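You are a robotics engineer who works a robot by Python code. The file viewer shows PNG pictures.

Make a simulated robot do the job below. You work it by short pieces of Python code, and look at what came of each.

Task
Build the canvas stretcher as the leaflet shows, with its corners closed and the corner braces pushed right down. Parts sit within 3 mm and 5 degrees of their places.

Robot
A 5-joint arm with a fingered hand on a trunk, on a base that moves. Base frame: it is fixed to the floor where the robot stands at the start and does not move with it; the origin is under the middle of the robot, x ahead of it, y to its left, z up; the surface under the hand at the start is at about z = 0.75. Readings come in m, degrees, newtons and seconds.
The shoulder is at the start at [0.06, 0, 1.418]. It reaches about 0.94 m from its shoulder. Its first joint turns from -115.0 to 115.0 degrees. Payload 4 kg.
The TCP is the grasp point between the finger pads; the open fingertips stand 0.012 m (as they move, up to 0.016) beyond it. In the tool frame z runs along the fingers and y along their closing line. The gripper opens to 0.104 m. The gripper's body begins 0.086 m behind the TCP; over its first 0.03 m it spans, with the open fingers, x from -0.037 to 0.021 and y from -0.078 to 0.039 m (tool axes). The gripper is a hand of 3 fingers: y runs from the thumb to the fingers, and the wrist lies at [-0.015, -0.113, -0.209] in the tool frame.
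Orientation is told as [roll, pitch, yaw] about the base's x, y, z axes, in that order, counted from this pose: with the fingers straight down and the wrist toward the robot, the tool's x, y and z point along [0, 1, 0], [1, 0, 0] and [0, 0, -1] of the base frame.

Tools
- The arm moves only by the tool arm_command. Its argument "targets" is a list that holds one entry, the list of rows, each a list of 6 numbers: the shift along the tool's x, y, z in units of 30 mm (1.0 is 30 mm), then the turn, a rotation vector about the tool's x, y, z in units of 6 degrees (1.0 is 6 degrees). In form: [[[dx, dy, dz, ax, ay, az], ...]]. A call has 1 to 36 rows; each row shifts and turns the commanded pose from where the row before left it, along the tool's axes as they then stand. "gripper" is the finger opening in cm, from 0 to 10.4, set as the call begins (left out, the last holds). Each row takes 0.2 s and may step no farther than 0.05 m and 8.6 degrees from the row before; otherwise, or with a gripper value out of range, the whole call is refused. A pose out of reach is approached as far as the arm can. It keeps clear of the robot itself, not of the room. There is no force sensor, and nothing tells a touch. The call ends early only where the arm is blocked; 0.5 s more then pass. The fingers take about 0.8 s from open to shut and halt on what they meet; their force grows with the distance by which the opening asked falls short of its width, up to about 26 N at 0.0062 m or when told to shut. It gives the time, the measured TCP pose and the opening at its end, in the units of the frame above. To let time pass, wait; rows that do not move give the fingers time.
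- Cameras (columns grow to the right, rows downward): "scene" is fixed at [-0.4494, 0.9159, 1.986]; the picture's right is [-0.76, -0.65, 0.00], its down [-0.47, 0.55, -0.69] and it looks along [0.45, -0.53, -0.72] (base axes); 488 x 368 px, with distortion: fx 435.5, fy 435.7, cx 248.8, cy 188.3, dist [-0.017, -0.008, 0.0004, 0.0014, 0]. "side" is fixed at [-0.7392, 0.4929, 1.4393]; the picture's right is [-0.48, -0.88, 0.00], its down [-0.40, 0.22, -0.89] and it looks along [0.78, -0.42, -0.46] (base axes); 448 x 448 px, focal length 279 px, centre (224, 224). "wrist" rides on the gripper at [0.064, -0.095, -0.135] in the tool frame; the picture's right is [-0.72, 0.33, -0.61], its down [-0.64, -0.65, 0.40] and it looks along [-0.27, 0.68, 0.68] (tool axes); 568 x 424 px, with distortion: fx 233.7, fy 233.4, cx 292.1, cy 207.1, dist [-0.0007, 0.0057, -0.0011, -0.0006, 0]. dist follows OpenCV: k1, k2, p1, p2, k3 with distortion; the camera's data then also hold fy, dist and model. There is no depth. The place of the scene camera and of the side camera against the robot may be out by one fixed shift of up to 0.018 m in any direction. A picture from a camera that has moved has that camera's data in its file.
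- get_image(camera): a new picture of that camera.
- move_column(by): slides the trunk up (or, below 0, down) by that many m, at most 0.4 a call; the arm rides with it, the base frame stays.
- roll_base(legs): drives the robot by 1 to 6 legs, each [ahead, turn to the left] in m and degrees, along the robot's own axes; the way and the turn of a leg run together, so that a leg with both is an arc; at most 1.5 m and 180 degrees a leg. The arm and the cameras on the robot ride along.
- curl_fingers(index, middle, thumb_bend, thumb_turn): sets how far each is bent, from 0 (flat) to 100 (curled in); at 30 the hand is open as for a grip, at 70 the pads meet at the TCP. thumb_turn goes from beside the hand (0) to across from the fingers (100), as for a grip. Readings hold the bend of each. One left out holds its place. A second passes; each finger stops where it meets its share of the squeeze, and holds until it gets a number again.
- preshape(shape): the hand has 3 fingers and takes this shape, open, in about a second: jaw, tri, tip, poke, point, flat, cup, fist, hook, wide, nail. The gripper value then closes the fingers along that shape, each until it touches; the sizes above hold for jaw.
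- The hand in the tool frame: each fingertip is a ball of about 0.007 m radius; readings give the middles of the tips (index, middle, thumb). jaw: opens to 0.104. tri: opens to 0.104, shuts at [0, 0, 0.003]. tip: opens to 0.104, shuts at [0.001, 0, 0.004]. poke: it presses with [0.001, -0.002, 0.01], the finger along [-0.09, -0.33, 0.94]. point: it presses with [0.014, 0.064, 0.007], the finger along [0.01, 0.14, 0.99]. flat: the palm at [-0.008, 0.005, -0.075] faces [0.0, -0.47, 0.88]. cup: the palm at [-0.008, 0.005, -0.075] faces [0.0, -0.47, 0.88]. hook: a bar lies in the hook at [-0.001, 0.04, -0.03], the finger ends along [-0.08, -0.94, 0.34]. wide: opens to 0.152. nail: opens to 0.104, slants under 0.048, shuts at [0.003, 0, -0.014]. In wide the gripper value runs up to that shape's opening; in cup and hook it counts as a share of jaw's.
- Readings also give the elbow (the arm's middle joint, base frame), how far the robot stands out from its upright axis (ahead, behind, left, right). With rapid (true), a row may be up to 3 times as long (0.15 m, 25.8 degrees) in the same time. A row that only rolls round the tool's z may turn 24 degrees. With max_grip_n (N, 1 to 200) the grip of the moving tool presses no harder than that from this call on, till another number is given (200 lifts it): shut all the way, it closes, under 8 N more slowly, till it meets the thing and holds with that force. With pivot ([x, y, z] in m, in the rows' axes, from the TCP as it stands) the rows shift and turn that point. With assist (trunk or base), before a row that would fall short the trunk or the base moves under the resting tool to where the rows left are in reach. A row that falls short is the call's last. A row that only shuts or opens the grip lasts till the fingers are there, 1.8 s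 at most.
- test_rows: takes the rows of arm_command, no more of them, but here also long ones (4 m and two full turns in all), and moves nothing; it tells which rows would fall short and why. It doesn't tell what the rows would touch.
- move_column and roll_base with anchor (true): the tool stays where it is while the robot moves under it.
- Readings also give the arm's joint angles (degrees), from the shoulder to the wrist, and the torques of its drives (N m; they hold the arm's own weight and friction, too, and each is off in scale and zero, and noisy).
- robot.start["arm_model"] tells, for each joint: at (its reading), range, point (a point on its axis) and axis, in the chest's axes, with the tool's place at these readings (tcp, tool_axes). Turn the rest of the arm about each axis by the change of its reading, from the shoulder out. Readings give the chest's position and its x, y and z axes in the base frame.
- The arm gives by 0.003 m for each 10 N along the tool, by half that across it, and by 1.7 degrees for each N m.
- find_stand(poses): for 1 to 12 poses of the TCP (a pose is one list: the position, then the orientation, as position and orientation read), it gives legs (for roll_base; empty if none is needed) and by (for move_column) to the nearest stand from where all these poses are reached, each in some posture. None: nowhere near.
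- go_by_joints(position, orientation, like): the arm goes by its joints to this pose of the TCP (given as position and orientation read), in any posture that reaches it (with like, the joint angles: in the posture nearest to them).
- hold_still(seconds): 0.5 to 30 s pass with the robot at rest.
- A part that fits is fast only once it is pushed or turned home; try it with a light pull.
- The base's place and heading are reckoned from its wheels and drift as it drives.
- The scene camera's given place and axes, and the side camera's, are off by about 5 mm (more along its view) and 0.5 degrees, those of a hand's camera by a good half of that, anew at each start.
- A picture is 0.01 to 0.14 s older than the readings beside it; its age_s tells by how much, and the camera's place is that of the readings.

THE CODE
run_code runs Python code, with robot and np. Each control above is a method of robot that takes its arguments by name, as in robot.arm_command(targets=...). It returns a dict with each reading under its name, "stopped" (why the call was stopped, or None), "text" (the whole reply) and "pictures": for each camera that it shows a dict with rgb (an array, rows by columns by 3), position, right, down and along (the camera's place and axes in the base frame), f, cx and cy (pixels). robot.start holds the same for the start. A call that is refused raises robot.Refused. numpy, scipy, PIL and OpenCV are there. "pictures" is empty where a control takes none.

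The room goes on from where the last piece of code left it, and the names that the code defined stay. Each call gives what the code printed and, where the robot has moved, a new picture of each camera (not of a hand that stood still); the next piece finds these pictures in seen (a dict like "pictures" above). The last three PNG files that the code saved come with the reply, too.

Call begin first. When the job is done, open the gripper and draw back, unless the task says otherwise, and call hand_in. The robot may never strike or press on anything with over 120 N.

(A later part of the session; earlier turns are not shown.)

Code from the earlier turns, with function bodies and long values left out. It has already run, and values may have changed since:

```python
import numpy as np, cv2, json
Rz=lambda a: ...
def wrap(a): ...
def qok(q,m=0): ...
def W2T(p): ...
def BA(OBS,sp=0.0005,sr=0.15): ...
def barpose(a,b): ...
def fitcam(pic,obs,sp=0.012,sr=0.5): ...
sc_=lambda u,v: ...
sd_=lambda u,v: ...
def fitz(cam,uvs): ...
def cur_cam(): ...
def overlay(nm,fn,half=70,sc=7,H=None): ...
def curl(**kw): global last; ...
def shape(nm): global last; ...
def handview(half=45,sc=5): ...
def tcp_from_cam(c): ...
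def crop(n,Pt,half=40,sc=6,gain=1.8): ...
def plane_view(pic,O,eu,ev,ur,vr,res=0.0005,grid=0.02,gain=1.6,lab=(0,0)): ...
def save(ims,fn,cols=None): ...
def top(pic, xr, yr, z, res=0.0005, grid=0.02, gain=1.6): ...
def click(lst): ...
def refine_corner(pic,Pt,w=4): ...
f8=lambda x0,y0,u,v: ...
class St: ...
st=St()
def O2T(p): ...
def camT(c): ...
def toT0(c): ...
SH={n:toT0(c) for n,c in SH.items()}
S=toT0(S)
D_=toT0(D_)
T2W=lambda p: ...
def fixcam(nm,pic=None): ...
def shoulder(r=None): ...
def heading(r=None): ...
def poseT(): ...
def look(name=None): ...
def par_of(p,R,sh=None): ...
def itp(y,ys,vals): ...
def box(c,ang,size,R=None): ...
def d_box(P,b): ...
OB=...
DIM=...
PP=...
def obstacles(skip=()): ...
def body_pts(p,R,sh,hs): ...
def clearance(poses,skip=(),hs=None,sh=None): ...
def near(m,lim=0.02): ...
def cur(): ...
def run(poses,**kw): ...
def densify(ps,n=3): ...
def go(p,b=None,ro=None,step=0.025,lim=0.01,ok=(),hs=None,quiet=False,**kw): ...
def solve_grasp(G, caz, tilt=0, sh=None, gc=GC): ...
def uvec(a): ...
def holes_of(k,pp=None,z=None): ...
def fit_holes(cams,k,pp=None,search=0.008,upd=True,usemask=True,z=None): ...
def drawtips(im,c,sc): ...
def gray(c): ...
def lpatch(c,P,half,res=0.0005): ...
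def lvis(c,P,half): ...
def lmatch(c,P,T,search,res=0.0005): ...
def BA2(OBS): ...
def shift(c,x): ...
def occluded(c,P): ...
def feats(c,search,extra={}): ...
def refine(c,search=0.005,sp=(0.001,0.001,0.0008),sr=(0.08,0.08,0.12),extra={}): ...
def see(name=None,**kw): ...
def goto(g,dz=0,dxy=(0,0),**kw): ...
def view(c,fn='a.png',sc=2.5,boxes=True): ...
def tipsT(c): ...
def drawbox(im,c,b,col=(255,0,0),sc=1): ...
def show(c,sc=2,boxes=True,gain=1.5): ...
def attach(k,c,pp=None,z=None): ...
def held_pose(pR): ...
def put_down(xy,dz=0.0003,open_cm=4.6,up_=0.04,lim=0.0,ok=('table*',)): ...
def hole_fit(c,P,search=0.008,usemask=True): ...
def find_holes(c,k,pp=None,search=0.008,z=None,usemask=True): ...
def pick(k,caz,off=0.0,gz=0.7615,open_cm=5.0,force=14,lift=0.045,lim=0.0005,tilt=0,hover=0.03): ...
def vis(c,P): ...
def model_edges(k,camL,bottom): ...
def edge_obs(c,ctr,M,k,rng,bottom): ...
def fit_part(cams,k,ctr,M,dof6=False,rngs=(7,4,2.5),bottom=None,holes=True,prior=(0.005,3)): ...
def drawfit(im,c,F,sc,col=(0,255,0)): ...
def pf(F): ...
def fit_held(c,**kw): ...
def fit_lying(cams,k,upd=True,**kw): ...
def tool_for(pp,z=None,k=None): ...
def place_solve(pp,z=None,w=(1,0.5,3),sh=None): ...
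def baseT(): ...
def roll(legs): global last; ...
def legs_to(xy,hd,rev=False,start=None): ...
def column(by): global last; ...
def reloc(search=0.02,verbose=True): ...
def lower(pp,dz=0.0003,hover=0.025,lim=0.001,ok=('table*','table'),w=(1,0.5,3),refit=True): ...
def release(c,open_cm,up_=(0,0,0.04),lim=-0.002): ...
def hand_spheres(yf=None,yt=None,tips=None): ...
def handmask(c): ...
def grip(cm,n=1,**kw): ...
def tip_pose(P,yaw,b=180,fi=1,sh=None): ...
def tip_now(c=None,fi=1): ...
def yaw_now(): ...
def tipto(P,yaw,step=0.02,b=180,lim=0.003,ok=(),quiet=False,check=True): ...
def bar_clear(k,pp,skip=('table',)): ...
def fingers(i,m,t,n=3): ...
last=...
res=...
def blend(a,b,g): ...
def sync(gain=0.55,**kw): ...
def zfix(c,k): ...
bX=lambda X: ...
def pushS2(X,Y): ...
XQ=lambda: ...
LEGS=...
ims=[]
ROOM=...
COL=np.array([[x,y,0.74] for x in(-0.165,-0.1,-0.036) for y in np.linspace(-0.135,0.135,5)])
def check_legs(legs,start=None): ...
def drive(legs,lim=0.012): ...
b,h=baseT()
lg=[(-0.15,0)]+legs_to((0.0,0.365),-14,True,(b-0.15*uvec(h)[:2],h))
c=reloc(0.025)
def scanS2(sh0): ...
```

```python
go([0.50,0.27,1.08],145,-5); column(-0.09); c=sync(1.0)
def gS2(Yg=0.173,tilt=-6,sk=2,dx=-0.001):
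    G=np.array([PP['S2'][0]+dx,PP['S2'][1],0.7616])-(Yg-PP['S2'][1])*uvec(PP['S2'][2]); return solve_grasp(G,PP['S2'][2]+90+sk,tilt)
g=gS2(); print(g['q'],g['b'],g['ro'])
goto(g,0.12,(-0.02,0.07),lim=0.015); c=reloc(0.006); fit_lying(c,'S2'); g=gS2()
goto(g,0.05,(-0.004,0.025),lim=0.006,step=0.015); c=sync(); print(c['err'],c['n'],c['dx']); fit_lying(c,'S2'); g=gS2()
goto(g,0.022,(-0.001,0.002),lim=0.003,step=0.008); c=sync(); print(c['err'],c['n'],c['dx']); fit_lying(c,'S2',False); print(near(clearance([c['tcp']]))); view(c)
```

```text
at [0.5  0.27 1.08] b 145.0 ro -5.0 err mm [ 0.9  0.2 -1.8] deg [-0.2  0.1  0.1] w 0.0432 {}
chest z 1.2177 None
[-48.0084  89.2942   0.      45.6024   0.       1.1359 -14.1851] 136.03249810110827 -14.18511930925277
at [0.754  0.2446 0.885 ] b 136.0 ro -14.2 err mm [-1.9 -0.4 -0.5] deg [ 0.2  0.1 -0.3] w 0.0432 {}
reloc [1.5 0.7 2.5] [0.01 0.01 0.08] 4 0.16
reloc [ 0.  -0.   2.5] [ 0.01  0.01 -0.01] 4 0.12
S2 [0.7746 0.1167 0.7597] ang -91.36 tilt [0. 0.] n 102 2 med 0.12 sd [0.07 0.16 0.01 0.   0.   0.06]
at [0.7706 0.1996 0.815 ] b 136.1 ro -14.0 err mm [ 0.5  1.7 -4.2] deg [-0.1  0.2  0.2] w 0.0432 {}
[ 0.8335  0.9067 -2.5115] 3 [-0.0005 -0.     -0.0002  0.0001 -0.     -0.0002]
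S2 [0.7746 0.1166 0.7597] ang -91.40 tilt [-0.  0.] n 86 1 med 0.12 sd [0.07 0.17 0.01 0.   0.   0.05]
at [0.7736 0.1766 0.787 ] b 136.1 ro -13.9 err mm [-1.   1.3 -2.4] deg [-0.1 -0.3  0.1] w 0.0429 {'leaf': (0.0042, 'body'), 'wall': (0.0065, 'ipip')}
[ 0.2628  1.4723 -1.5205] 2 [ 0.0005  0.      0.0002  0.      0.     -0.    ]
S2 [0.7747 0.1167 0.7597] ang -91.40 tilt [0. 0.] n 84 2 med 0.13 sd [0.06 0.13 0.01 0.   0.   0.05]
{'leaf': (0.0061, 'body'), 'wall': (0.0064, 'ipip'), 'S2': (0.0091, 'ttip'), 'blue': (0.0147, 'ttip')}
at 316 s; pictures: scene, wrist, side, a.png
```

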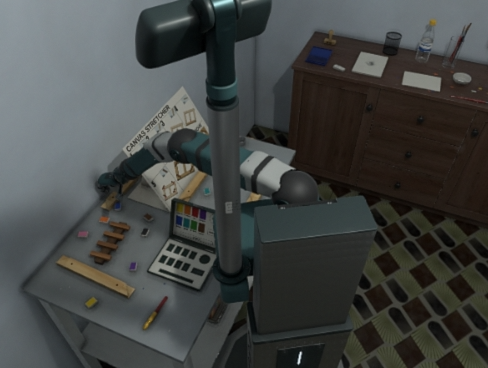

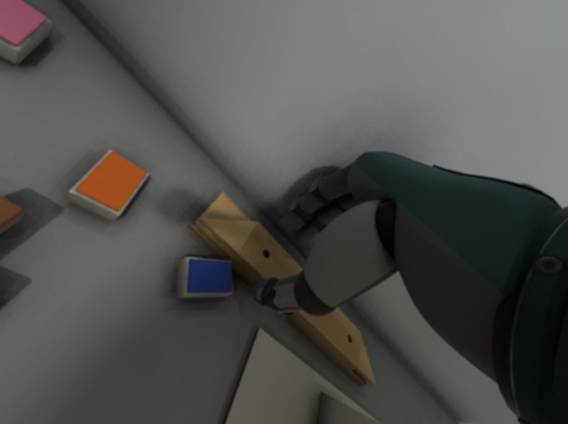

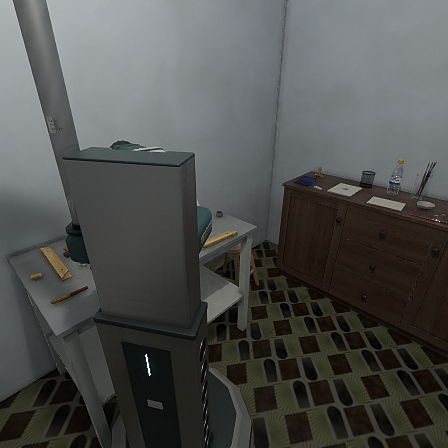

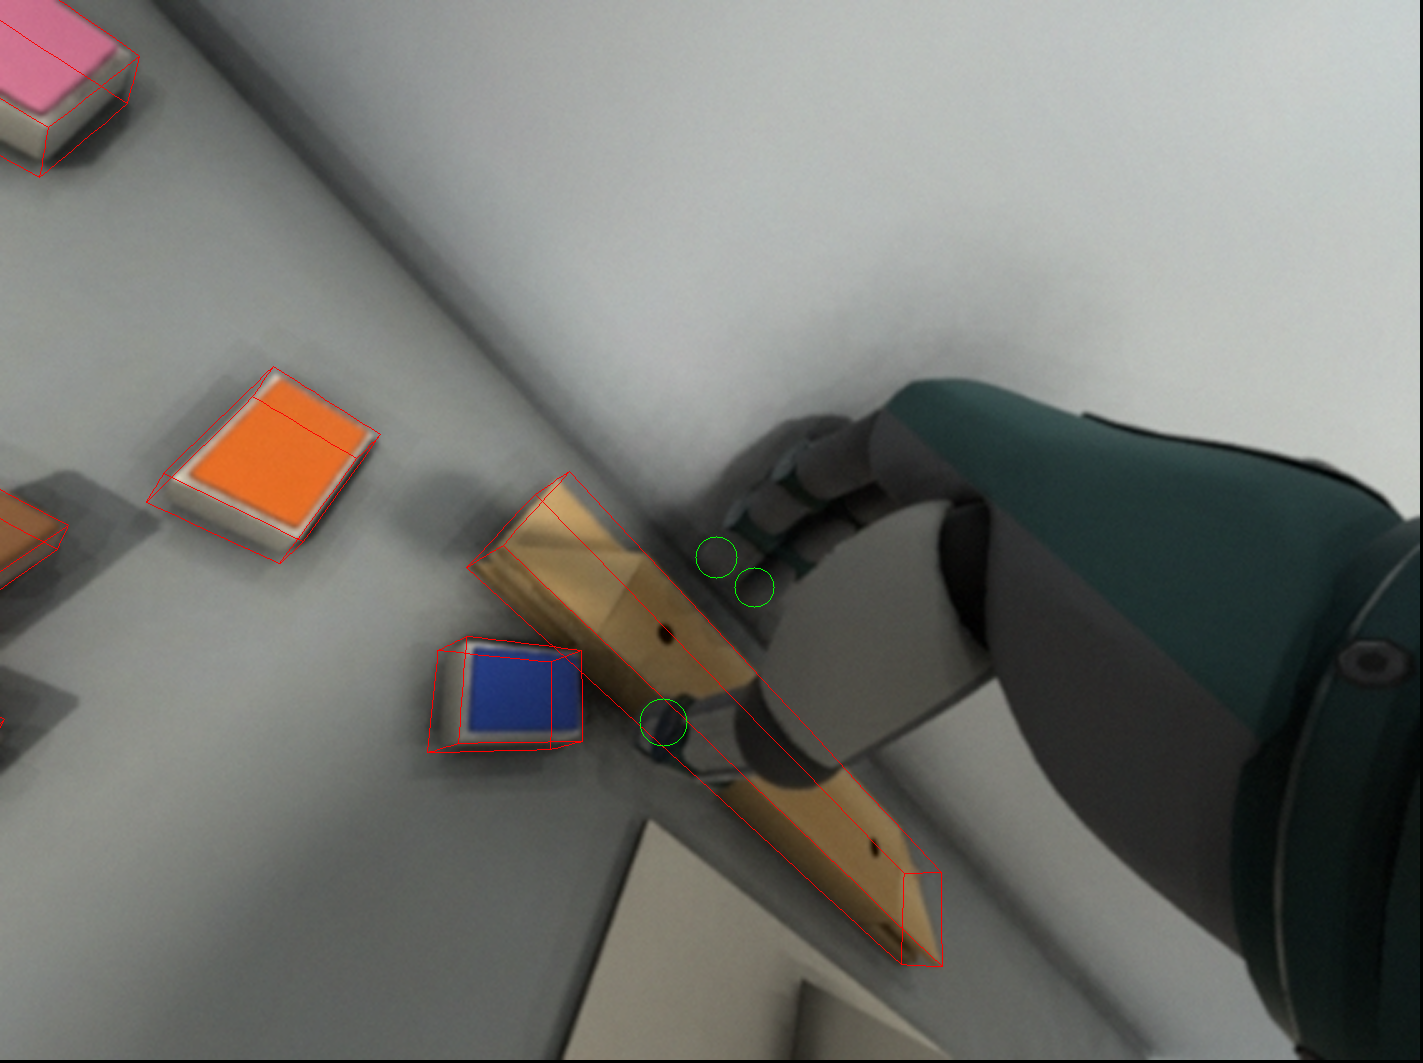

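```python
goto(g,0.008,(0,0.001),lim=0.001,step=0.005); c=sync(); print(c['err'],np.round(tipsT(c),4).tolist())
goto(g,0.0005,(0,0),lim=-0.001,step=0.004); c=sync(); print(c['err'],np.round(tipsT(c),4).tolist()); fit_lying(c,'S2')
r=grip(2.0,max_grip_n=20); c=sync(); SH['h0']=c; print(r['gripper_width'],np.round(tipsT(c),4).tolist()); attach('S2',c); fit_held(c,rngs=(10,6,3,2.5))
go(st.cmd[0]+[-0.002,0.002,0.024],step=0.005,lim=-0.004); c=sync(); F=fit_held(c,rngs=(10,6,3,2.5)); print(last['gripper_width'],near(clearance([c['tcp']])))
im=show(c,2.5); drawfit(im,c,F,2.5); save([im],'a.png')
```

```text
at [0.7746 0.1756 0.773 ] b 136.1 ro -13.9 err mm [-1.6  0.4  1. ] deg [-0.  -0.6 -0.1] w 0.0429 {'S2': (0.0023, 'itip'), 'leaf': (0.0054, 'body'), 'wall': (0.0055, 'ipip')}
[0.0658 0.865  0.4271] [[0.8033, 0.1824, 0.7717], [0.8032, 0.1649, 0.7759], [0.7456, 0.1757, 0.7673]]
at [0.7746 0.1746 0.7655] b 136.1 ro -13.9 err mm [-0.6  2.3  1.7] deg [-0.  -0.4 -0.1] w 0.0431 {'S2': (0.002, 'itip'), 'table': (0.0021, 'ttip'), 'wall': (0.0055, 'ipip'), 'leaf': (0.0057, 'wrist')}
[-0.1234  1.3343  0.8252] [[0.8031, 0.1819, 0.7646], [0.803, 0.1643, 0.7687], [0.7454, 0.1752, 0.7603]]
S2 [0.7745 0.1173 0.7597] ang -91.39 tilt [-0. -0.] n 73 2 med 0.13 sd [0.07 0.12 0.01 0.   0.   0.05]
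0.0321 [[0.8, 0.1799, 0.762], [0.8006, 0.1634, 0.7644], [0.7538, 0.174, 0.7605]]
S2 [0.7774 0.1145 0.7576] ang -92.32 tilt [0.6  1.64] n 99 2 med 0.19 sd [0.36 0.36 0.36 0.34 0.18 0.17]
at [0.7732 0.1771 0.7892] b 136.2 ro -13.9 err mm [-2.7 -0.5  0.1] deg [-0.   0.3 -0. ] w 0.0311 {'table*': (-0.0016, 'held'), 'leaf': (0.0039, 'body'), 'table': (0.004, 'ttip'), 'blue*': (0.0065, 'held')}
S2 [0.7728 0.1167 0.7819] ang -90.66 tilt [-1.78  0.02] n 98 2 med 0.10 sd [0.31 0.34 0.34 0.29 0.15 0.14]
0.0311 {'leaf': (0.0026, 'body'), 'blue*': (0.0116, 'held'), 'wall': (0.0121, 'ipip'), 'table*': (0.0186, 'held')}
at 320 s; pictures: scene, wrist, side, a.png
```

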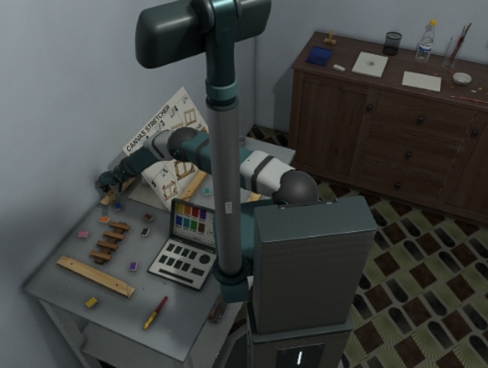

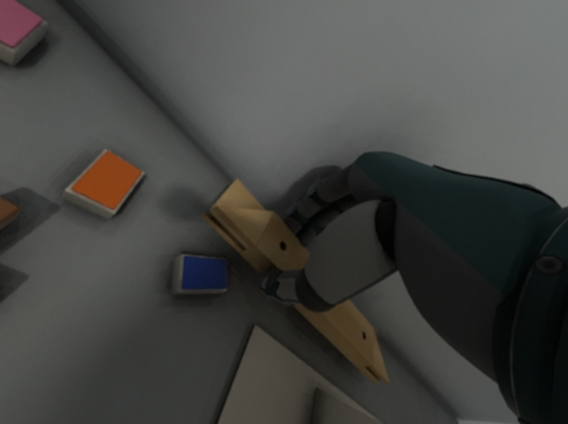

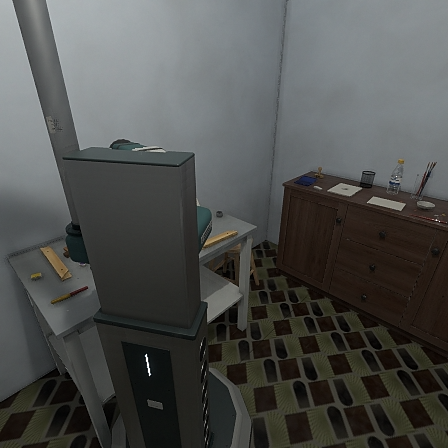

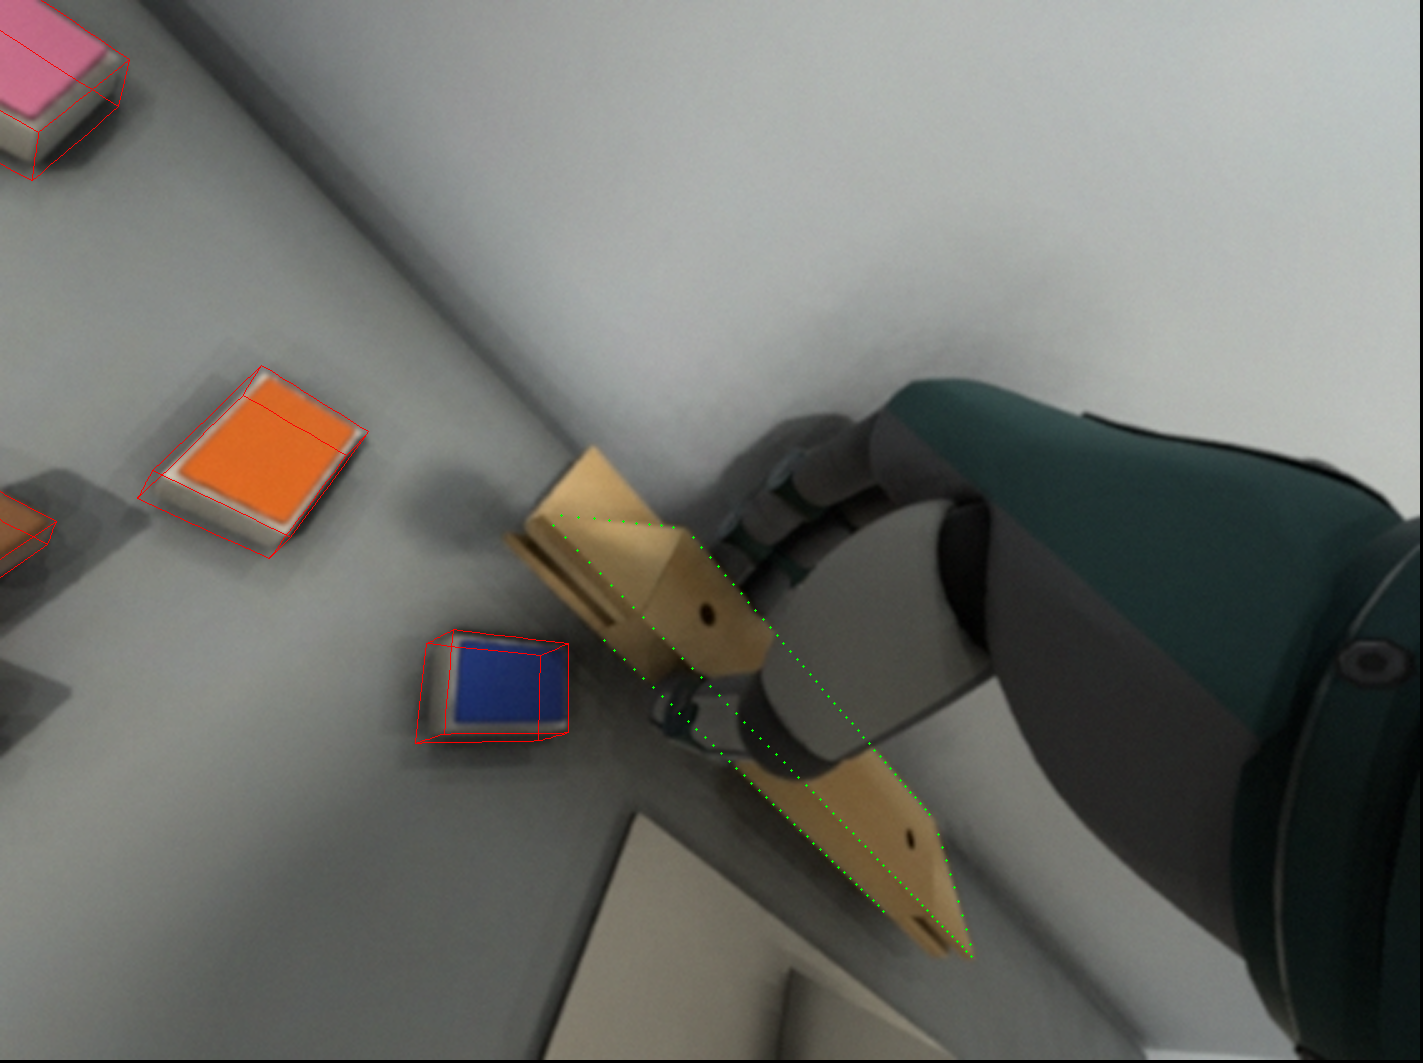

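```python
go([0.772,0.215,0.805],step=0.012,lim=0.001); c=sync()
go([0.755,0.29,0.835],step=0.02,lim=0.005); c=sync(); fit_held(c); print(near(clearance([c['tcp']]),0.03))
go([0.725,0.37,0.87],step=0.02,lim=0.008); c=sync(); fit_held(c); print(near(clearance([c['tcp']]),0.03))
go([0.58,0.40,0.98],step=0.025,lim=0.012); c=sync(); F=fit_held(c)
im=show(c,2.5); drawfit(im,c,F,2.5); save([im],'a.png')
```

```text
at [0.772 0.215 0.805] b 136.4 ro -13.9 err mm [-1.8 -0.7  0.9] deg [-0.   0.1  0.1] w 0.0311 {'leaf': (0.0054, 'body')}
at [0.755 0.29  0.835] b 136.4 ro -13.9 err mm [-3.1 -1.4 -0.3] deg [-0.4 -0.1  0. ] w 0.0311 {}
S2 [0.7636 0.2308 0.8283] ang -81.99 tilt [-1.35  0.84] n 98 2 med 0.12 sd [0.35 0.27 0.33 0.3  0.15 0.15]
{}
at [0.725 0.37  0.87 ] b 136.3 ro -14.1 err mm [-0.7 -0.9 -1.3] deg [ 0.1  0.2 -0.2] w 0.0311 {}
S2 [0.7413 0.3115 0.8608] ang -75.64 tilt [-1.81  0.6 ] n 99 2 med 0.22 sd [0.38 0.23 0.33 0.32 0.16 0.15]
{}
at [0.58 0.4  0.98] b 136.4 ro -14.1 err mm [-1.  -2.4  1.9] deg [-0.   0.1 -0.3] w 0.0304 {}
S2 [0.5994 0.3406 0.9713] ang -72.77 tilt [-3.32  0.36] n 100 2 med 0.16 sd [0.4  0.22 0.35 0.3  0.17 0.16]
at 327 s; pictures: scene, wrist, side, a.png
```

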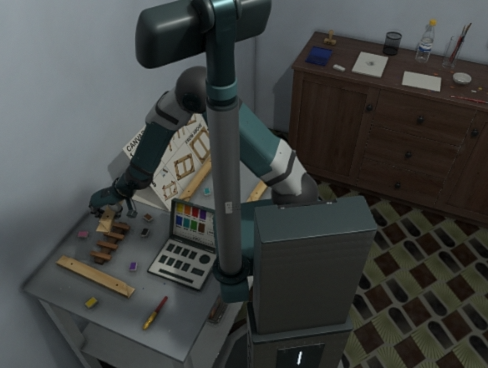

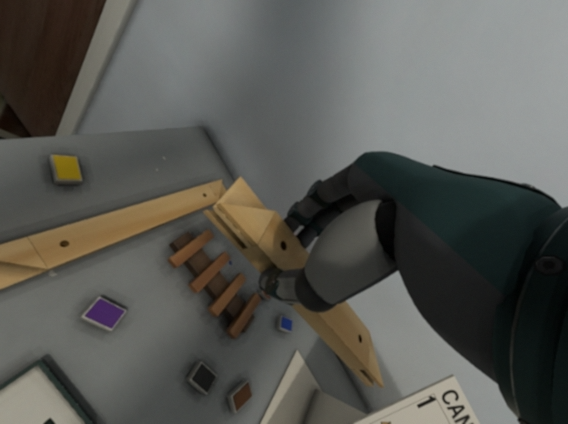

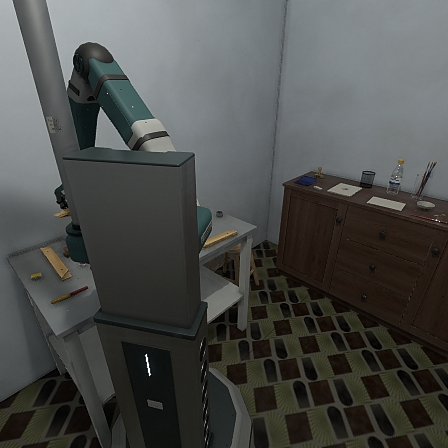

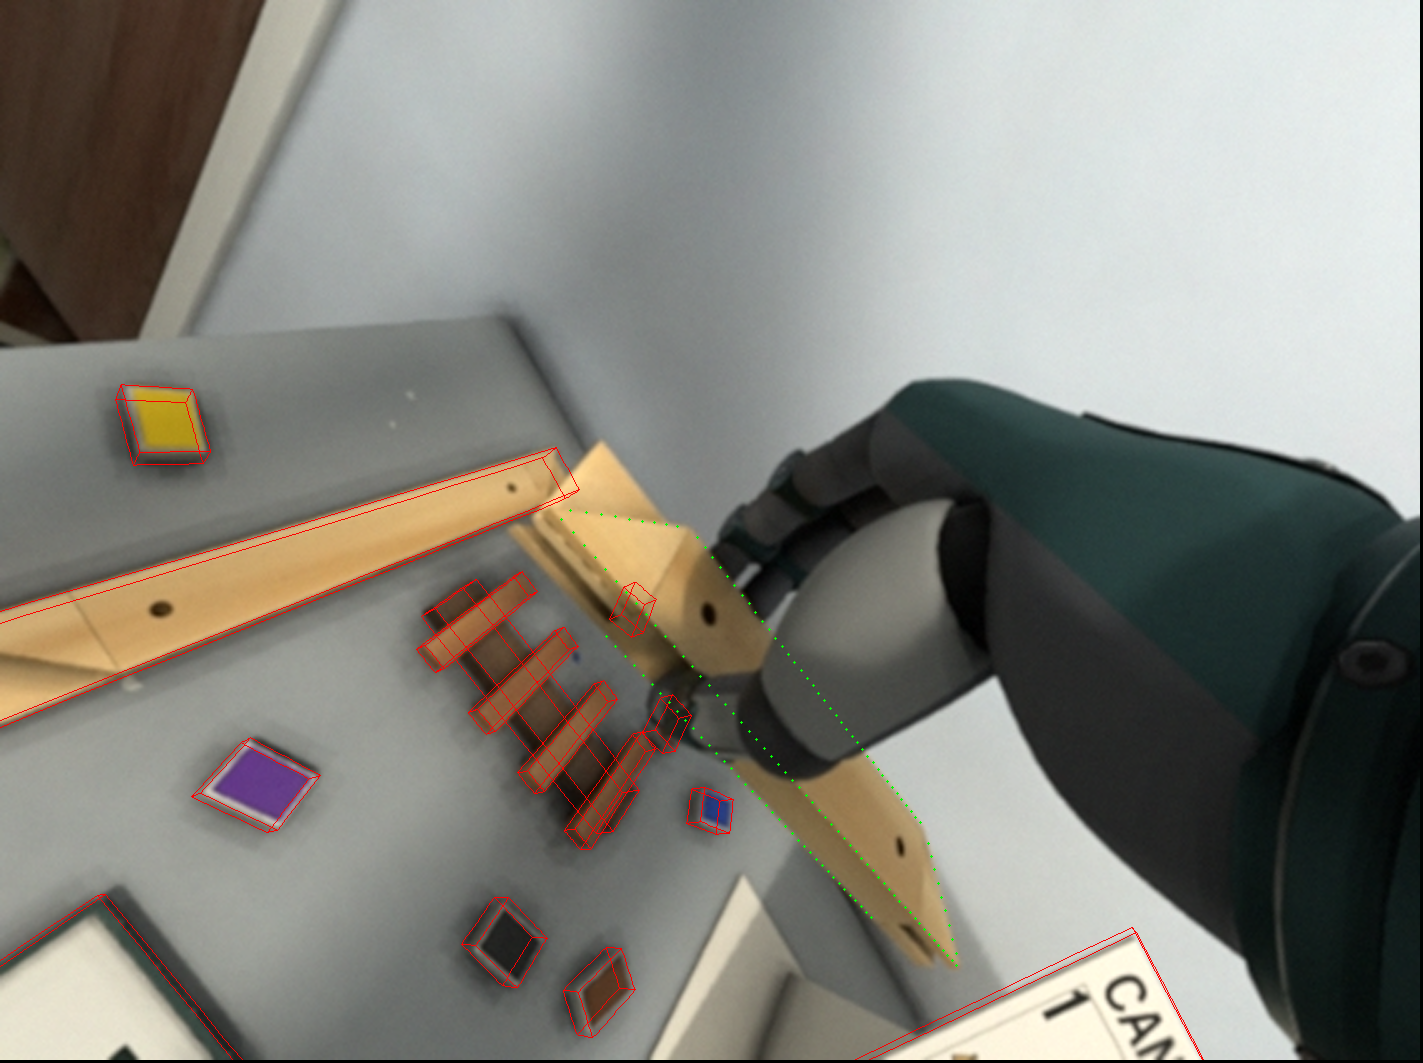

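```python
column(0.12); c=sync(1.0)
go([0.45,0.37,1.01],step=0.025,lim=0.012); c=sync(); fit_held(c)
drive([(0,-35),(0.30,0),(0,55)]); c=reloc(0.025); fit_held(c,rngs=(10,6,3,2.5)); print(shoulder())
p,R,W,az,be=tool_for([0.385,-0.045,-90]); print(W,az,be)
for an in(-90,-85,-80):
    g=place_solve([0.385,-0.045,an]); print(an,g['err'],near(clearance([(g['p'],g['R'])])))
```

```text
chest z 1.3363 None
at [0.45 0.37 1.01] b 136.4 ro -14.1 err mm [0.8 1.4 1.7] deg [-0.2 -0.2  0.1] w 0.0305 {}
S2 [0.4719 0.3158 0.9987] ang -71.63 tilt [-5.25  1.85] n 96 2 med 0.16 sd [0.42 0.23 0.36 0.33 0.16 0.16]
[[0.0, -35.0], [0.3, 0.0], [0.0, 55.0]] {'base-FL': 0.025} [-0.016  0.058] -38.4
base [-0.018  0.06 ] -38.3
reloc [ 3.3 -4.3  0.1] [ 0.07 -0.03 -0.13] 17 0.14
reloc [-0.1  0.3  0. ] [ 0.04 -0.05 -0.04] 16 0.11
S2 [0.4394 0.1803 0.9976] ang -50.70 tilt [-6.05  1.19] n 96 2 med 0.12 sd [0.46 0.12 0.35 0.32 0.15 0.14]
[0.0322 0.0202 1.3379]
[0.2537 0.0574 0.9623] -17.831974972552462 135.95255074610554
-90 [-0.9179 12.7062  1.0649] {'table*': (-0.0203, 'held'), 'table': (0.0176, 'ttip')}
-85 [2.5913 8.8489 0.8133] {'table*': (-0.019, 'held'), 'table': (0.0121, 'ttip')}
-80 [3.2831 4.7107 0.4613] {'table*': (-0.0107, 'held'), 'table': (0.0076, 'ttip')}
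at 337 s; pictures: scene, wrist, side
```

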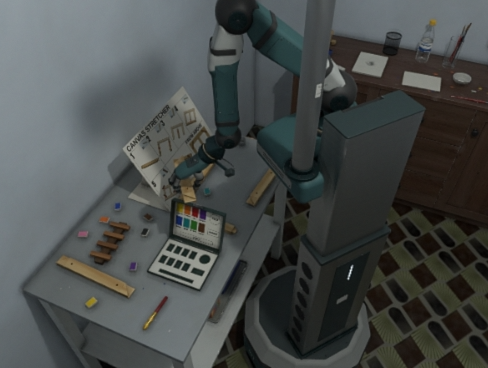

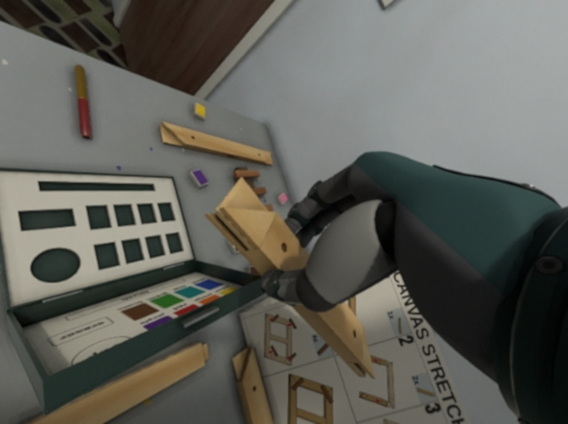

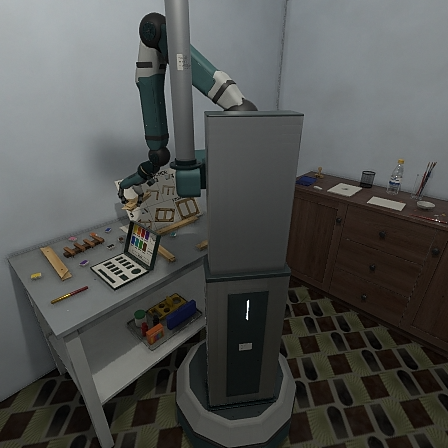

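```python
go([0.42,0.03,0.97],136.4,-14.1,lim=0.012)
go([0.376,0.025,0.81],lim=0.008); c=sync(); fit_held(c,rngs=(10,6,3,2.5)); print(near(clearance([c['tcp']]),0.03))
go([0.376,0.025,0.775],step=0.005,lim=0.003,ok=('table*',)); c=sync(0.3); fit_held(c,rngs=(14,8,4,2.5))
go([0.376,0.025,0.7665],step=0.003,lim=0.001,ok=('table*',)); c=sync(0.3); F=fit_held(c,rngs=(14,8,4,2.5)); print(tipsT(c))
im=show(c,2.5); drawfit(im,c,F,2.5); save([im],'a.png')
```

```text
at [0.42 0.03 0.97] b 136.4 ro -14.1 err mm [ 2.5 -2.1 -0.5] deg [-0.1 -0.2 -0.2] w 0.0297 {}
at [0.376 0.025 0.81 ] b 136.4 ro -14.1 err mm [ 1.9 -2.3  1.3] deg [-0.2 -0.1 -0. ] w 0.0301 {}
S2 [ 0.3877 -0.0326  0.7977] ang -80.92 tilt [-6.3   2.18] n 100 2 med 0.09 sd [0.36 0.26 0.33 0.29 0.14 0.14]
{'table*': (0.0244, 'held')}
at [0.376 0.025 0.775] b 136.3 ro -14.1 err mm [ 1.2 -1.1  0. ] deg [-0.2  0.1 -0. ] w 0.0302 {'table*': (-0.0119, 'held')}
S2 [ 0.3877 -0.0327  0.7649] ang -79.58 tilt [-2.84  1.78] n 99 2 med 0.10 sd [0.34 0.26 0.32 0.29 0.14 0.13]
at [0.376  0.025  0.7665] b 136.2 ro -14.1 err mm [ 1.2 -1.9  0.2] deg [-0.1  0.2 -0.3] w 0.0306 {'table*': (-0.0093, 'held'), 'table': (0.0037, 'ttip')}
S2 [ 0.389  -0.034   0.7586] ang -80.18 tilt [0.11 2.72] n 98 2 med 0.16 sd [0.37 0.27 0.34 0.33 0.16 0.14]
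[[0.3988 0.035  0.7634]
 [0.4003 0.0187 0.7678]
 [0.3546 0.0204 0.761 ]]
at 344 s; pictures: scene, wrist, side, a.png
```

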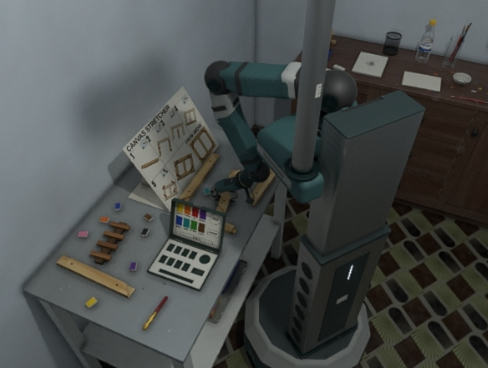

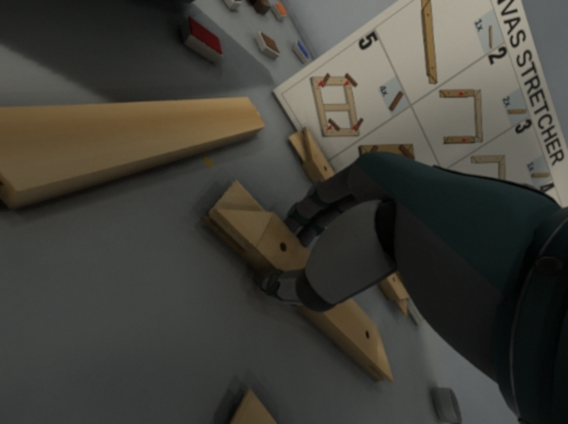

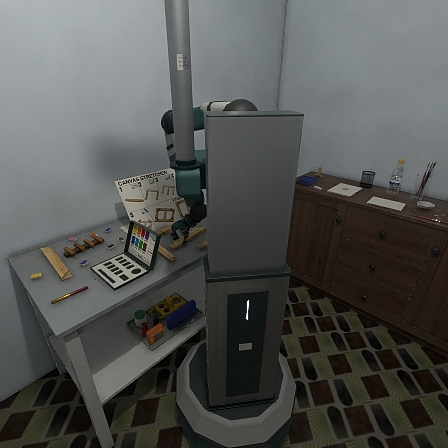

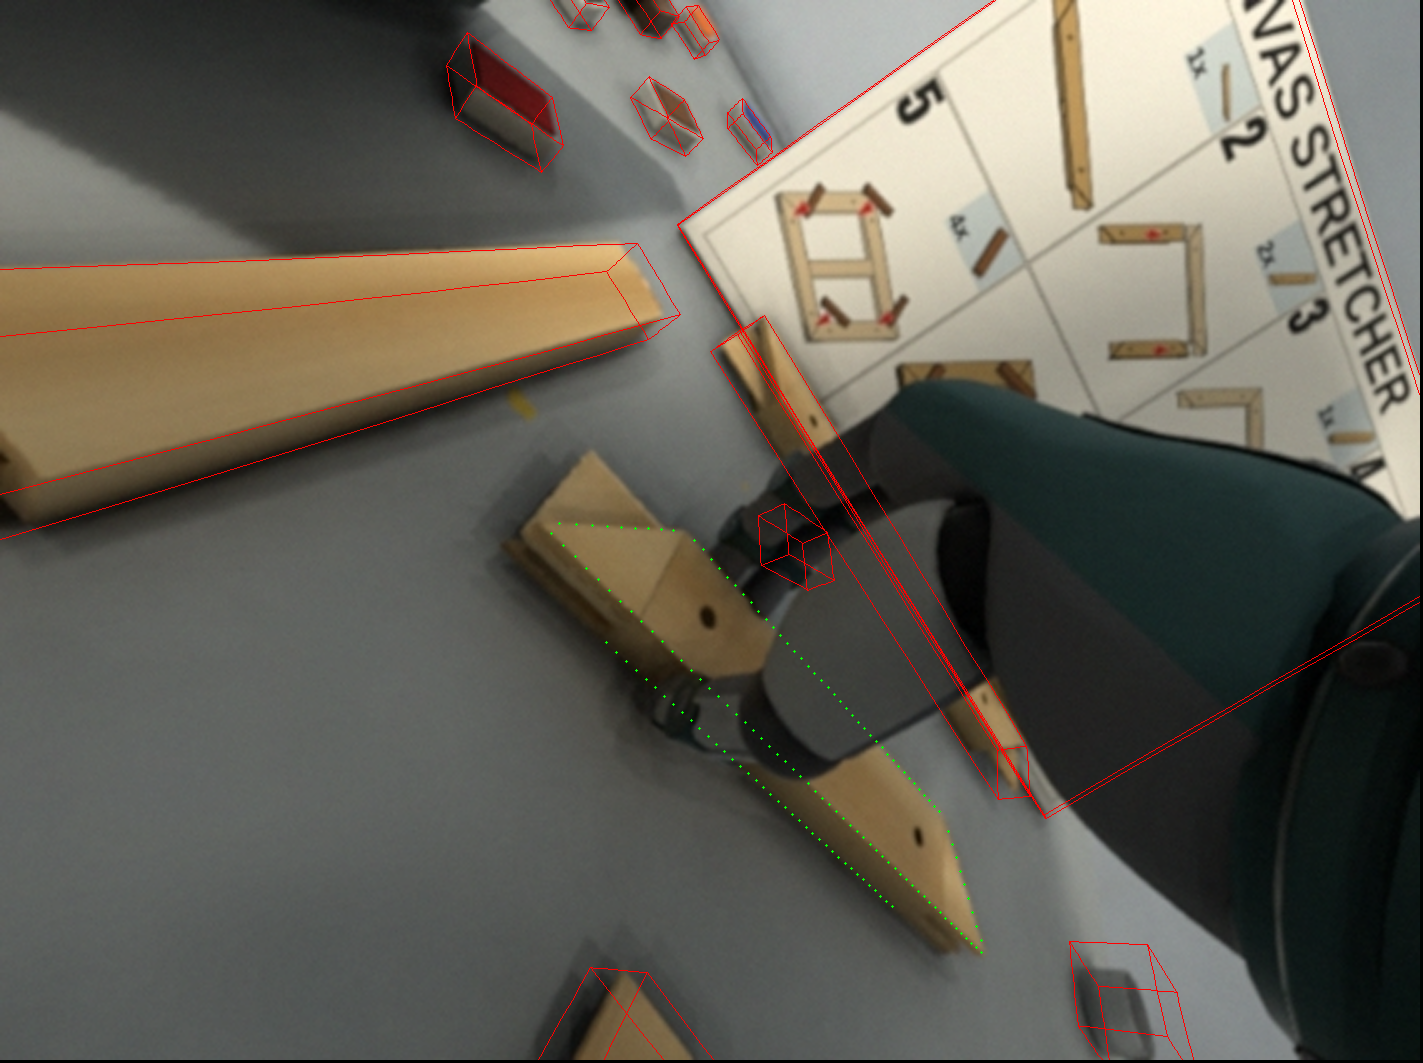

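```python
c=release(c,4.8,(0,0,0.04))
go([0.35,-0.10,0.90],160,0,lim=0.008); c=sync(); fit_lying(c,'S2',rngs=(10,6,3,2.5)); fit_lying(c,'S1'); fit_lying(c,'L2'); SH['p1']=c
go([0.15,-0.42,1.0],170,0,lim=0.01); c=sync(); SH['fl1']=c
cs=fixcam('side')
im=show(c,2.5,False,2.2)
for b in ROOM.values():
    if b is not ROOM['wall']: drawbox(im,c,b,(255,0,0),2.5)
im2=show(cs,4,False,2.0)
for b in ROOM.values():
    if b is not ROOM['wall']: drawbox(im2,cs,b,(255,0,0),4)
save([im],'a.png'); save([top(c,(-0.3,0.8),(-1.1,-0.2),0.0,0.001,0.1,2.5)],'b.png')
```

```text
at [0.3759 0.0251 0.8063] b 136.2 ro -14.0 err mm [ 1.1 -1.5  1. ] deg [-0.2  0.2 -0.3] w 0.0474 {'S2': (0.0031, 'itip'), 'table': (0.005, 'ttip')}
at [ 0.35 -0.1   0.9 ] b 160.0 ro 0.0 err mm [3.  0.2 0.3] deg [0.1 0.3 0.2] w 0.0474 {}
S2 [ 0.3863 -0.0328  0.7597] ang -79.41 tilt [-0.  0.] n 118 2 med 0.20 sd [0.07 0.13 0.01 0.   0.   0.06]
S1 [ 0.2723 -0.1188  0.7597] ang -94.73 tilt [-0. -0.] n 114 2 med 0.28 sd [0.07 0.14 0.01 0.   0.   0.05]
L2 [ 0.5235 -0.0555  0.7597] ang 90.17 tilt [ 0. -0.] n 149 2 med 0.22 sd [0.08 0.18 0.01 0.   0.   0.06]
at [ 0.15 -0.42  1.  ] b 170.0 ro 0.0 err mm [ 1.8 -2.5  1. ] deg [0.6 0.1 0.1] w 0.0474 {}
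at 354 s; pictures: scene, wrist, side, a.png, b.png
```

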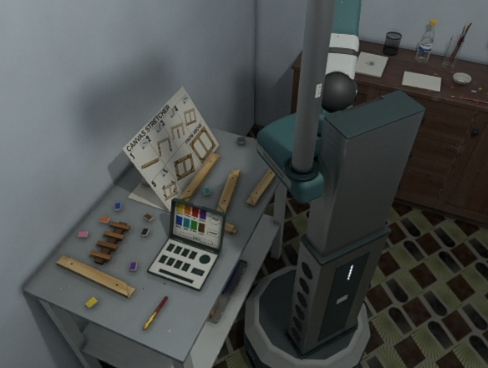

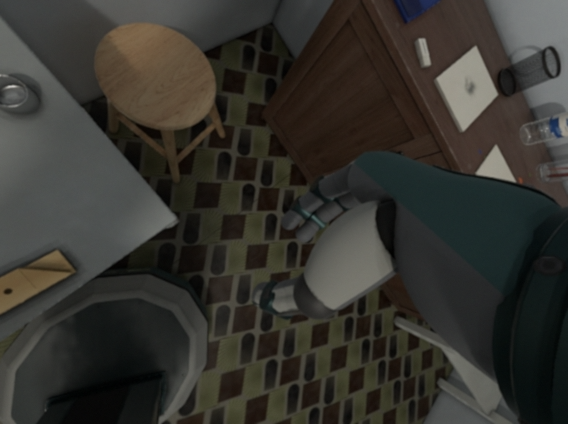

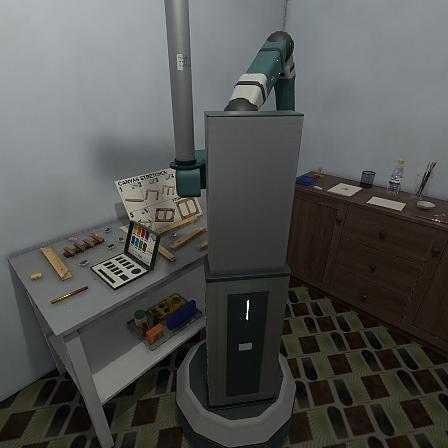

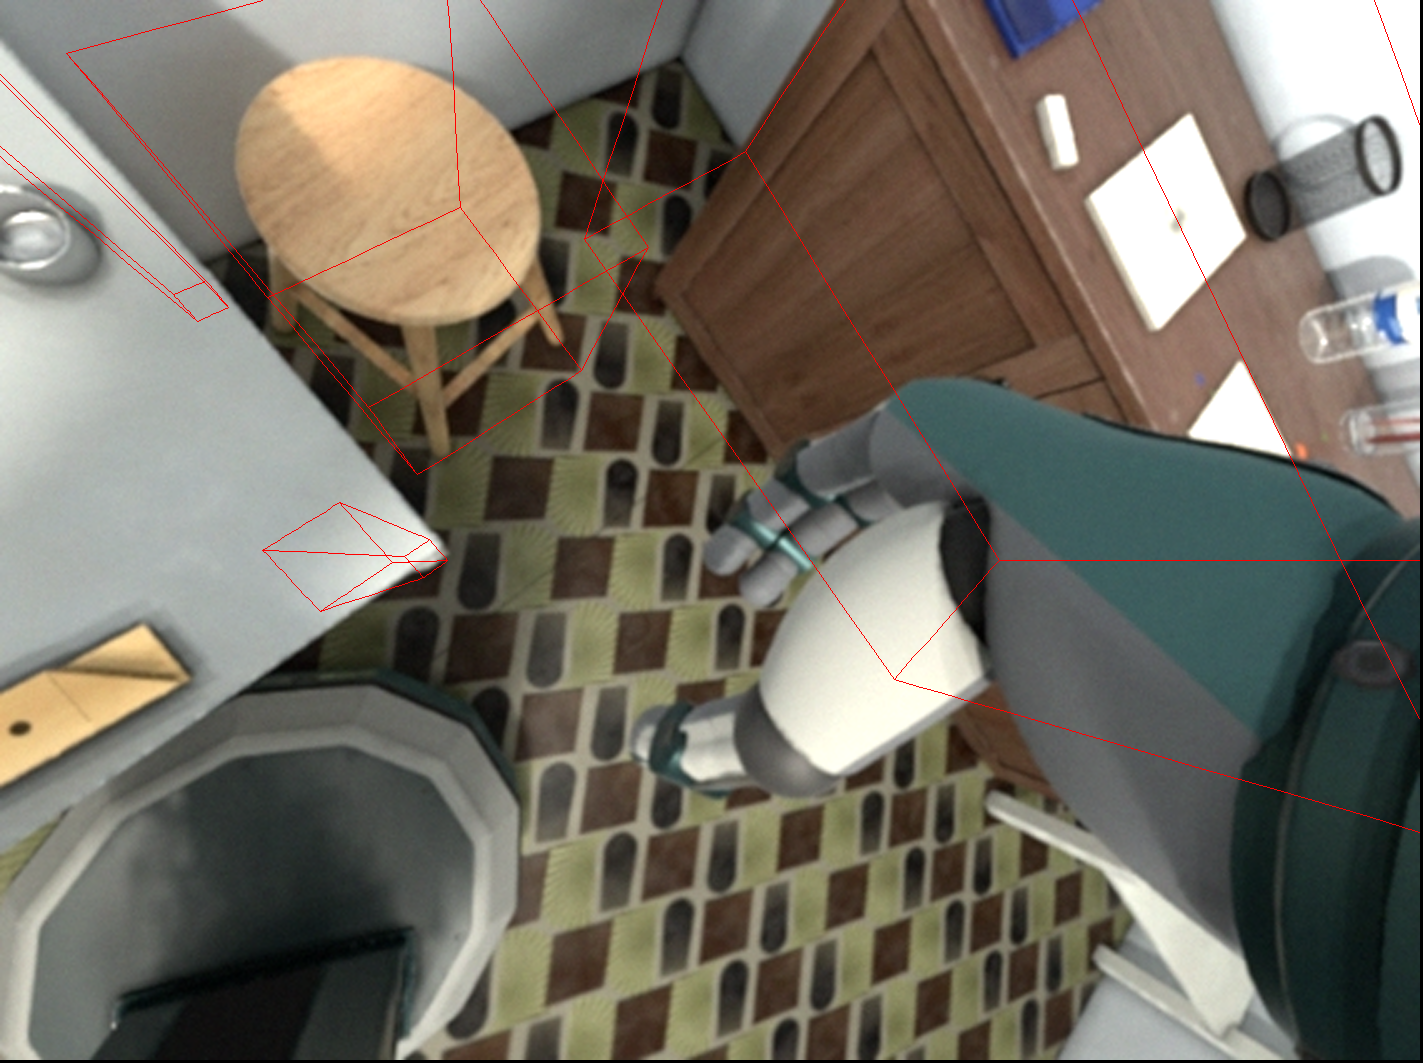

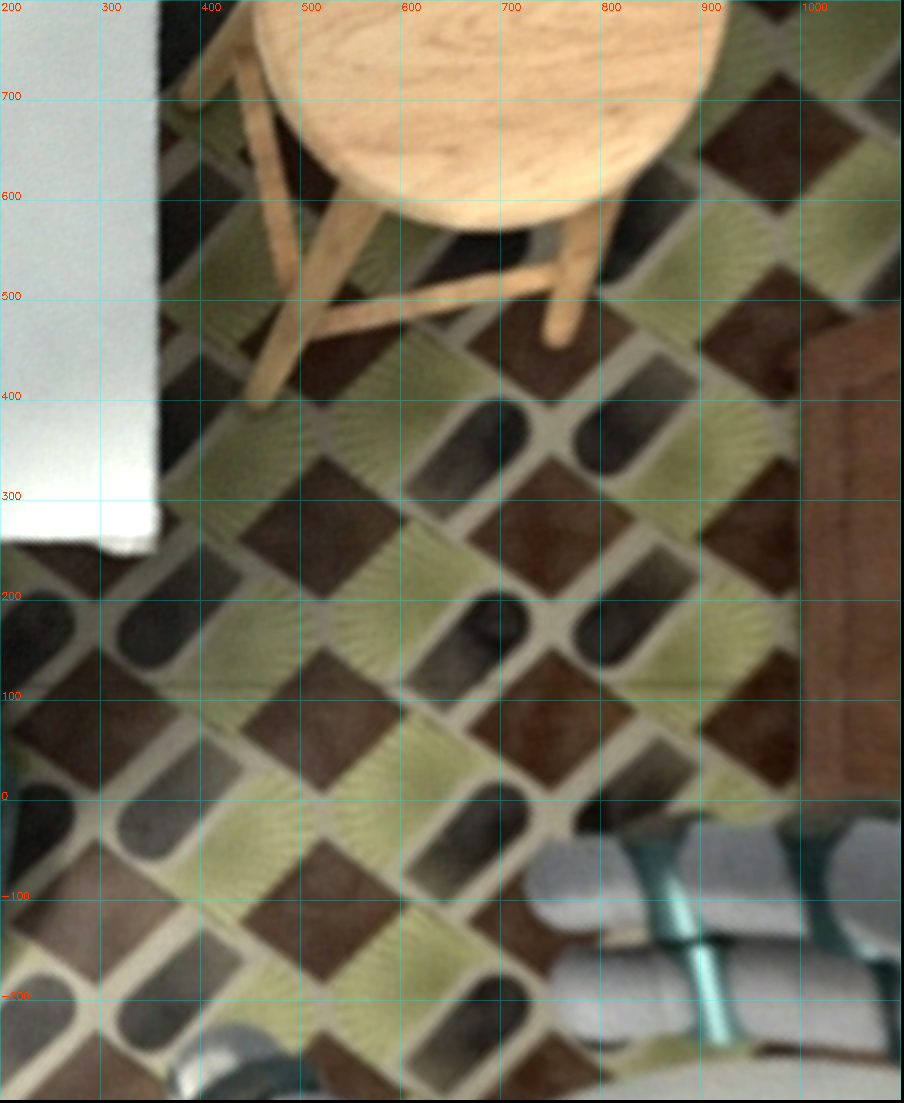

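```python
ROOM['dresser']=box([-0.15,-1.2,0.45],0,(1.2,0.44,0.9)); ROOM['stool']=box([0.575,-0.575,0.25],-12-90+90,(0.33,0.33,0.5)); ROOM['stool']=box([0.578,-0.572,0.25],12.2,(0.335,0.335,0.5)); ROOM['FR']=box([0.265,-0.326,0.365],0,(0.048,0.052,0.73))
def pick(k,caz,off=0.0,gz=0.7615,open_cm=5.0,force=18,lift=0.045,lim=0.0005,tilt=0,hover=0.03,pre=None):
    def plan():
        G=np.array([PP[k][0],PP[k][1],gz])+off*uvec(PP[k][2]); return solve_grasp(G,PP[k][2]+caz,tilt)
    g=plan(); print('psi %.1f lean %.1f'%(g['psi'],g['lean']),g['q'])
    if abs(st.open*100-open_cm)>0.3: grip(open_cm)
    if pre: goto(g,pre,lim=0.006); sync()
    goto(g,hover,lim=0.003,step=0.015); c=sync(); old=list(PP[k]); F=fit_lying(c,k); mv=np.hypot(PP[k][0]-old[0],PP[k][1]-old[1])
    if mv>0.003 or F['med']>0.45 or abs(wrap(PP[k][2]-old[2]))>1.5: view(c); raise RuntimeError('part not where expected %s'%mv)
    g=plan(); goto(g,0.012,step=0.008,lim=lim,quiet=True); c=sync()
    goto(g,0,step=0.005,lim=lim); c=sync(); print('down',np.round(c['err'],1),c['n'])
    if np.abs(c['err']).max()>1.6: goto(g,0,step=0.008,lim=-0.002,quiet=True); c=sync(); print('again',np.round(c['err'],1))
    r=grip(max(DIM[k][1]*100-1.6,0),max_grip_n=force); c=sync(); SH['h0']=c; print('w',r['gripper_width'],np.round(tipsT(c),4).tolist())
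    attach(k,c); go(st.cmd[0]+[0,0,lift],step=0.008,lim=-0.004); c=sync(); SH['h1']=c; F=fit_held(c,rngs=(10,6,3,2.5)); print('w',last['gripper_width'])
    im=show(c,2); drawfit(im,c,F,2); save([im],'a.png'); return g
go([0.32,-0.2,0.92],150,-15,lim=0.01); c=sync()
g=pick('S1',90,gz=0.7622,pre=0.08)
p,R,W,az,be=tool_for([0.38,-0.189,0]); print(W,az,be,[(Y,W[0]+(Y-W[1])/np.tan(np.radians(az))) for Y in(-0.58,-0.62,-0.66)])
```

```text
at [ 0.32 -0.2   0.92] b 150.0 ro -15.0 err mm [ 2.5 -0.6 -2.3] deg [0.2 0.2 0.1] w 0.0474 {}
psi 23.9 lean -19.5 [ -9.8783  94.7647   0.     122.4802   0.     -78.4014 -30.4783]
at [ 0.2725 -0.1167  0.8453] b 138.8 ro -30.5 err mm [ 1.8 -4.4  0.7] deg [-0.1  0.4 -0.1] w 0.0474 {}
at [ 0.2725 -0.1167  0.7953] b 138.8 ro -30.5 err mm [ 2.  -1.6 -0.3] deg [ 0.   0.3 -0. ] w 0.0474 {}
S1 [ 0.2709 -0.119   0.7597] ang -94.89 tilt [-0. -0.] n 86 1 med 0.16 sd [0.06 0.13 0.01 0.   0.   0.05]
at [ 0.2711 -0.1168  0.7653] b 138.8 ro -30.5 err mm [ 4.  -2.7 -0.8] deg [ 0.  -0.  -0.1] w 0.0474 {'table': (0.0022, 'itip'), 'S1': (0.0054, 'itip')}
down [ 1.1 -0.8 -0.9] 17
w 0.0323 [[0.2951, -0.1156, 0.7584], [0.2953, -0.1309, 0.7644], [0.2499, -0.116, 0.7623]]
at [ 0.2719 -0.1173  0.8095] b 138.8 ro -30.3 err mm [ 2.1 -0.4  1.1] deg [0.  0.1 0.2] w 0.0307 {'table*': (0.0028, 'held'), 'table': (0.0039, 'itip')}
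S1 [ 0.2725 -0.1177  0.805 ] ang -95.37 tilt [0.43 0.48] n 96 1 med 0.07 sd [0.18 0.13 0.21 0.22 0.13 0.12]
w 0.0307
[ 0.3253 -0.3023  0.9685] 66.98606982886024 139.33231833172044 [(-0.58, np.float64(0.20732629445426465)), (-0.62, np.float64(0.19033582327052642)), (-0.66, np.float64(0.1733453520867882))]
at 366 s; pictures: scene, wrist, side, a.png
```

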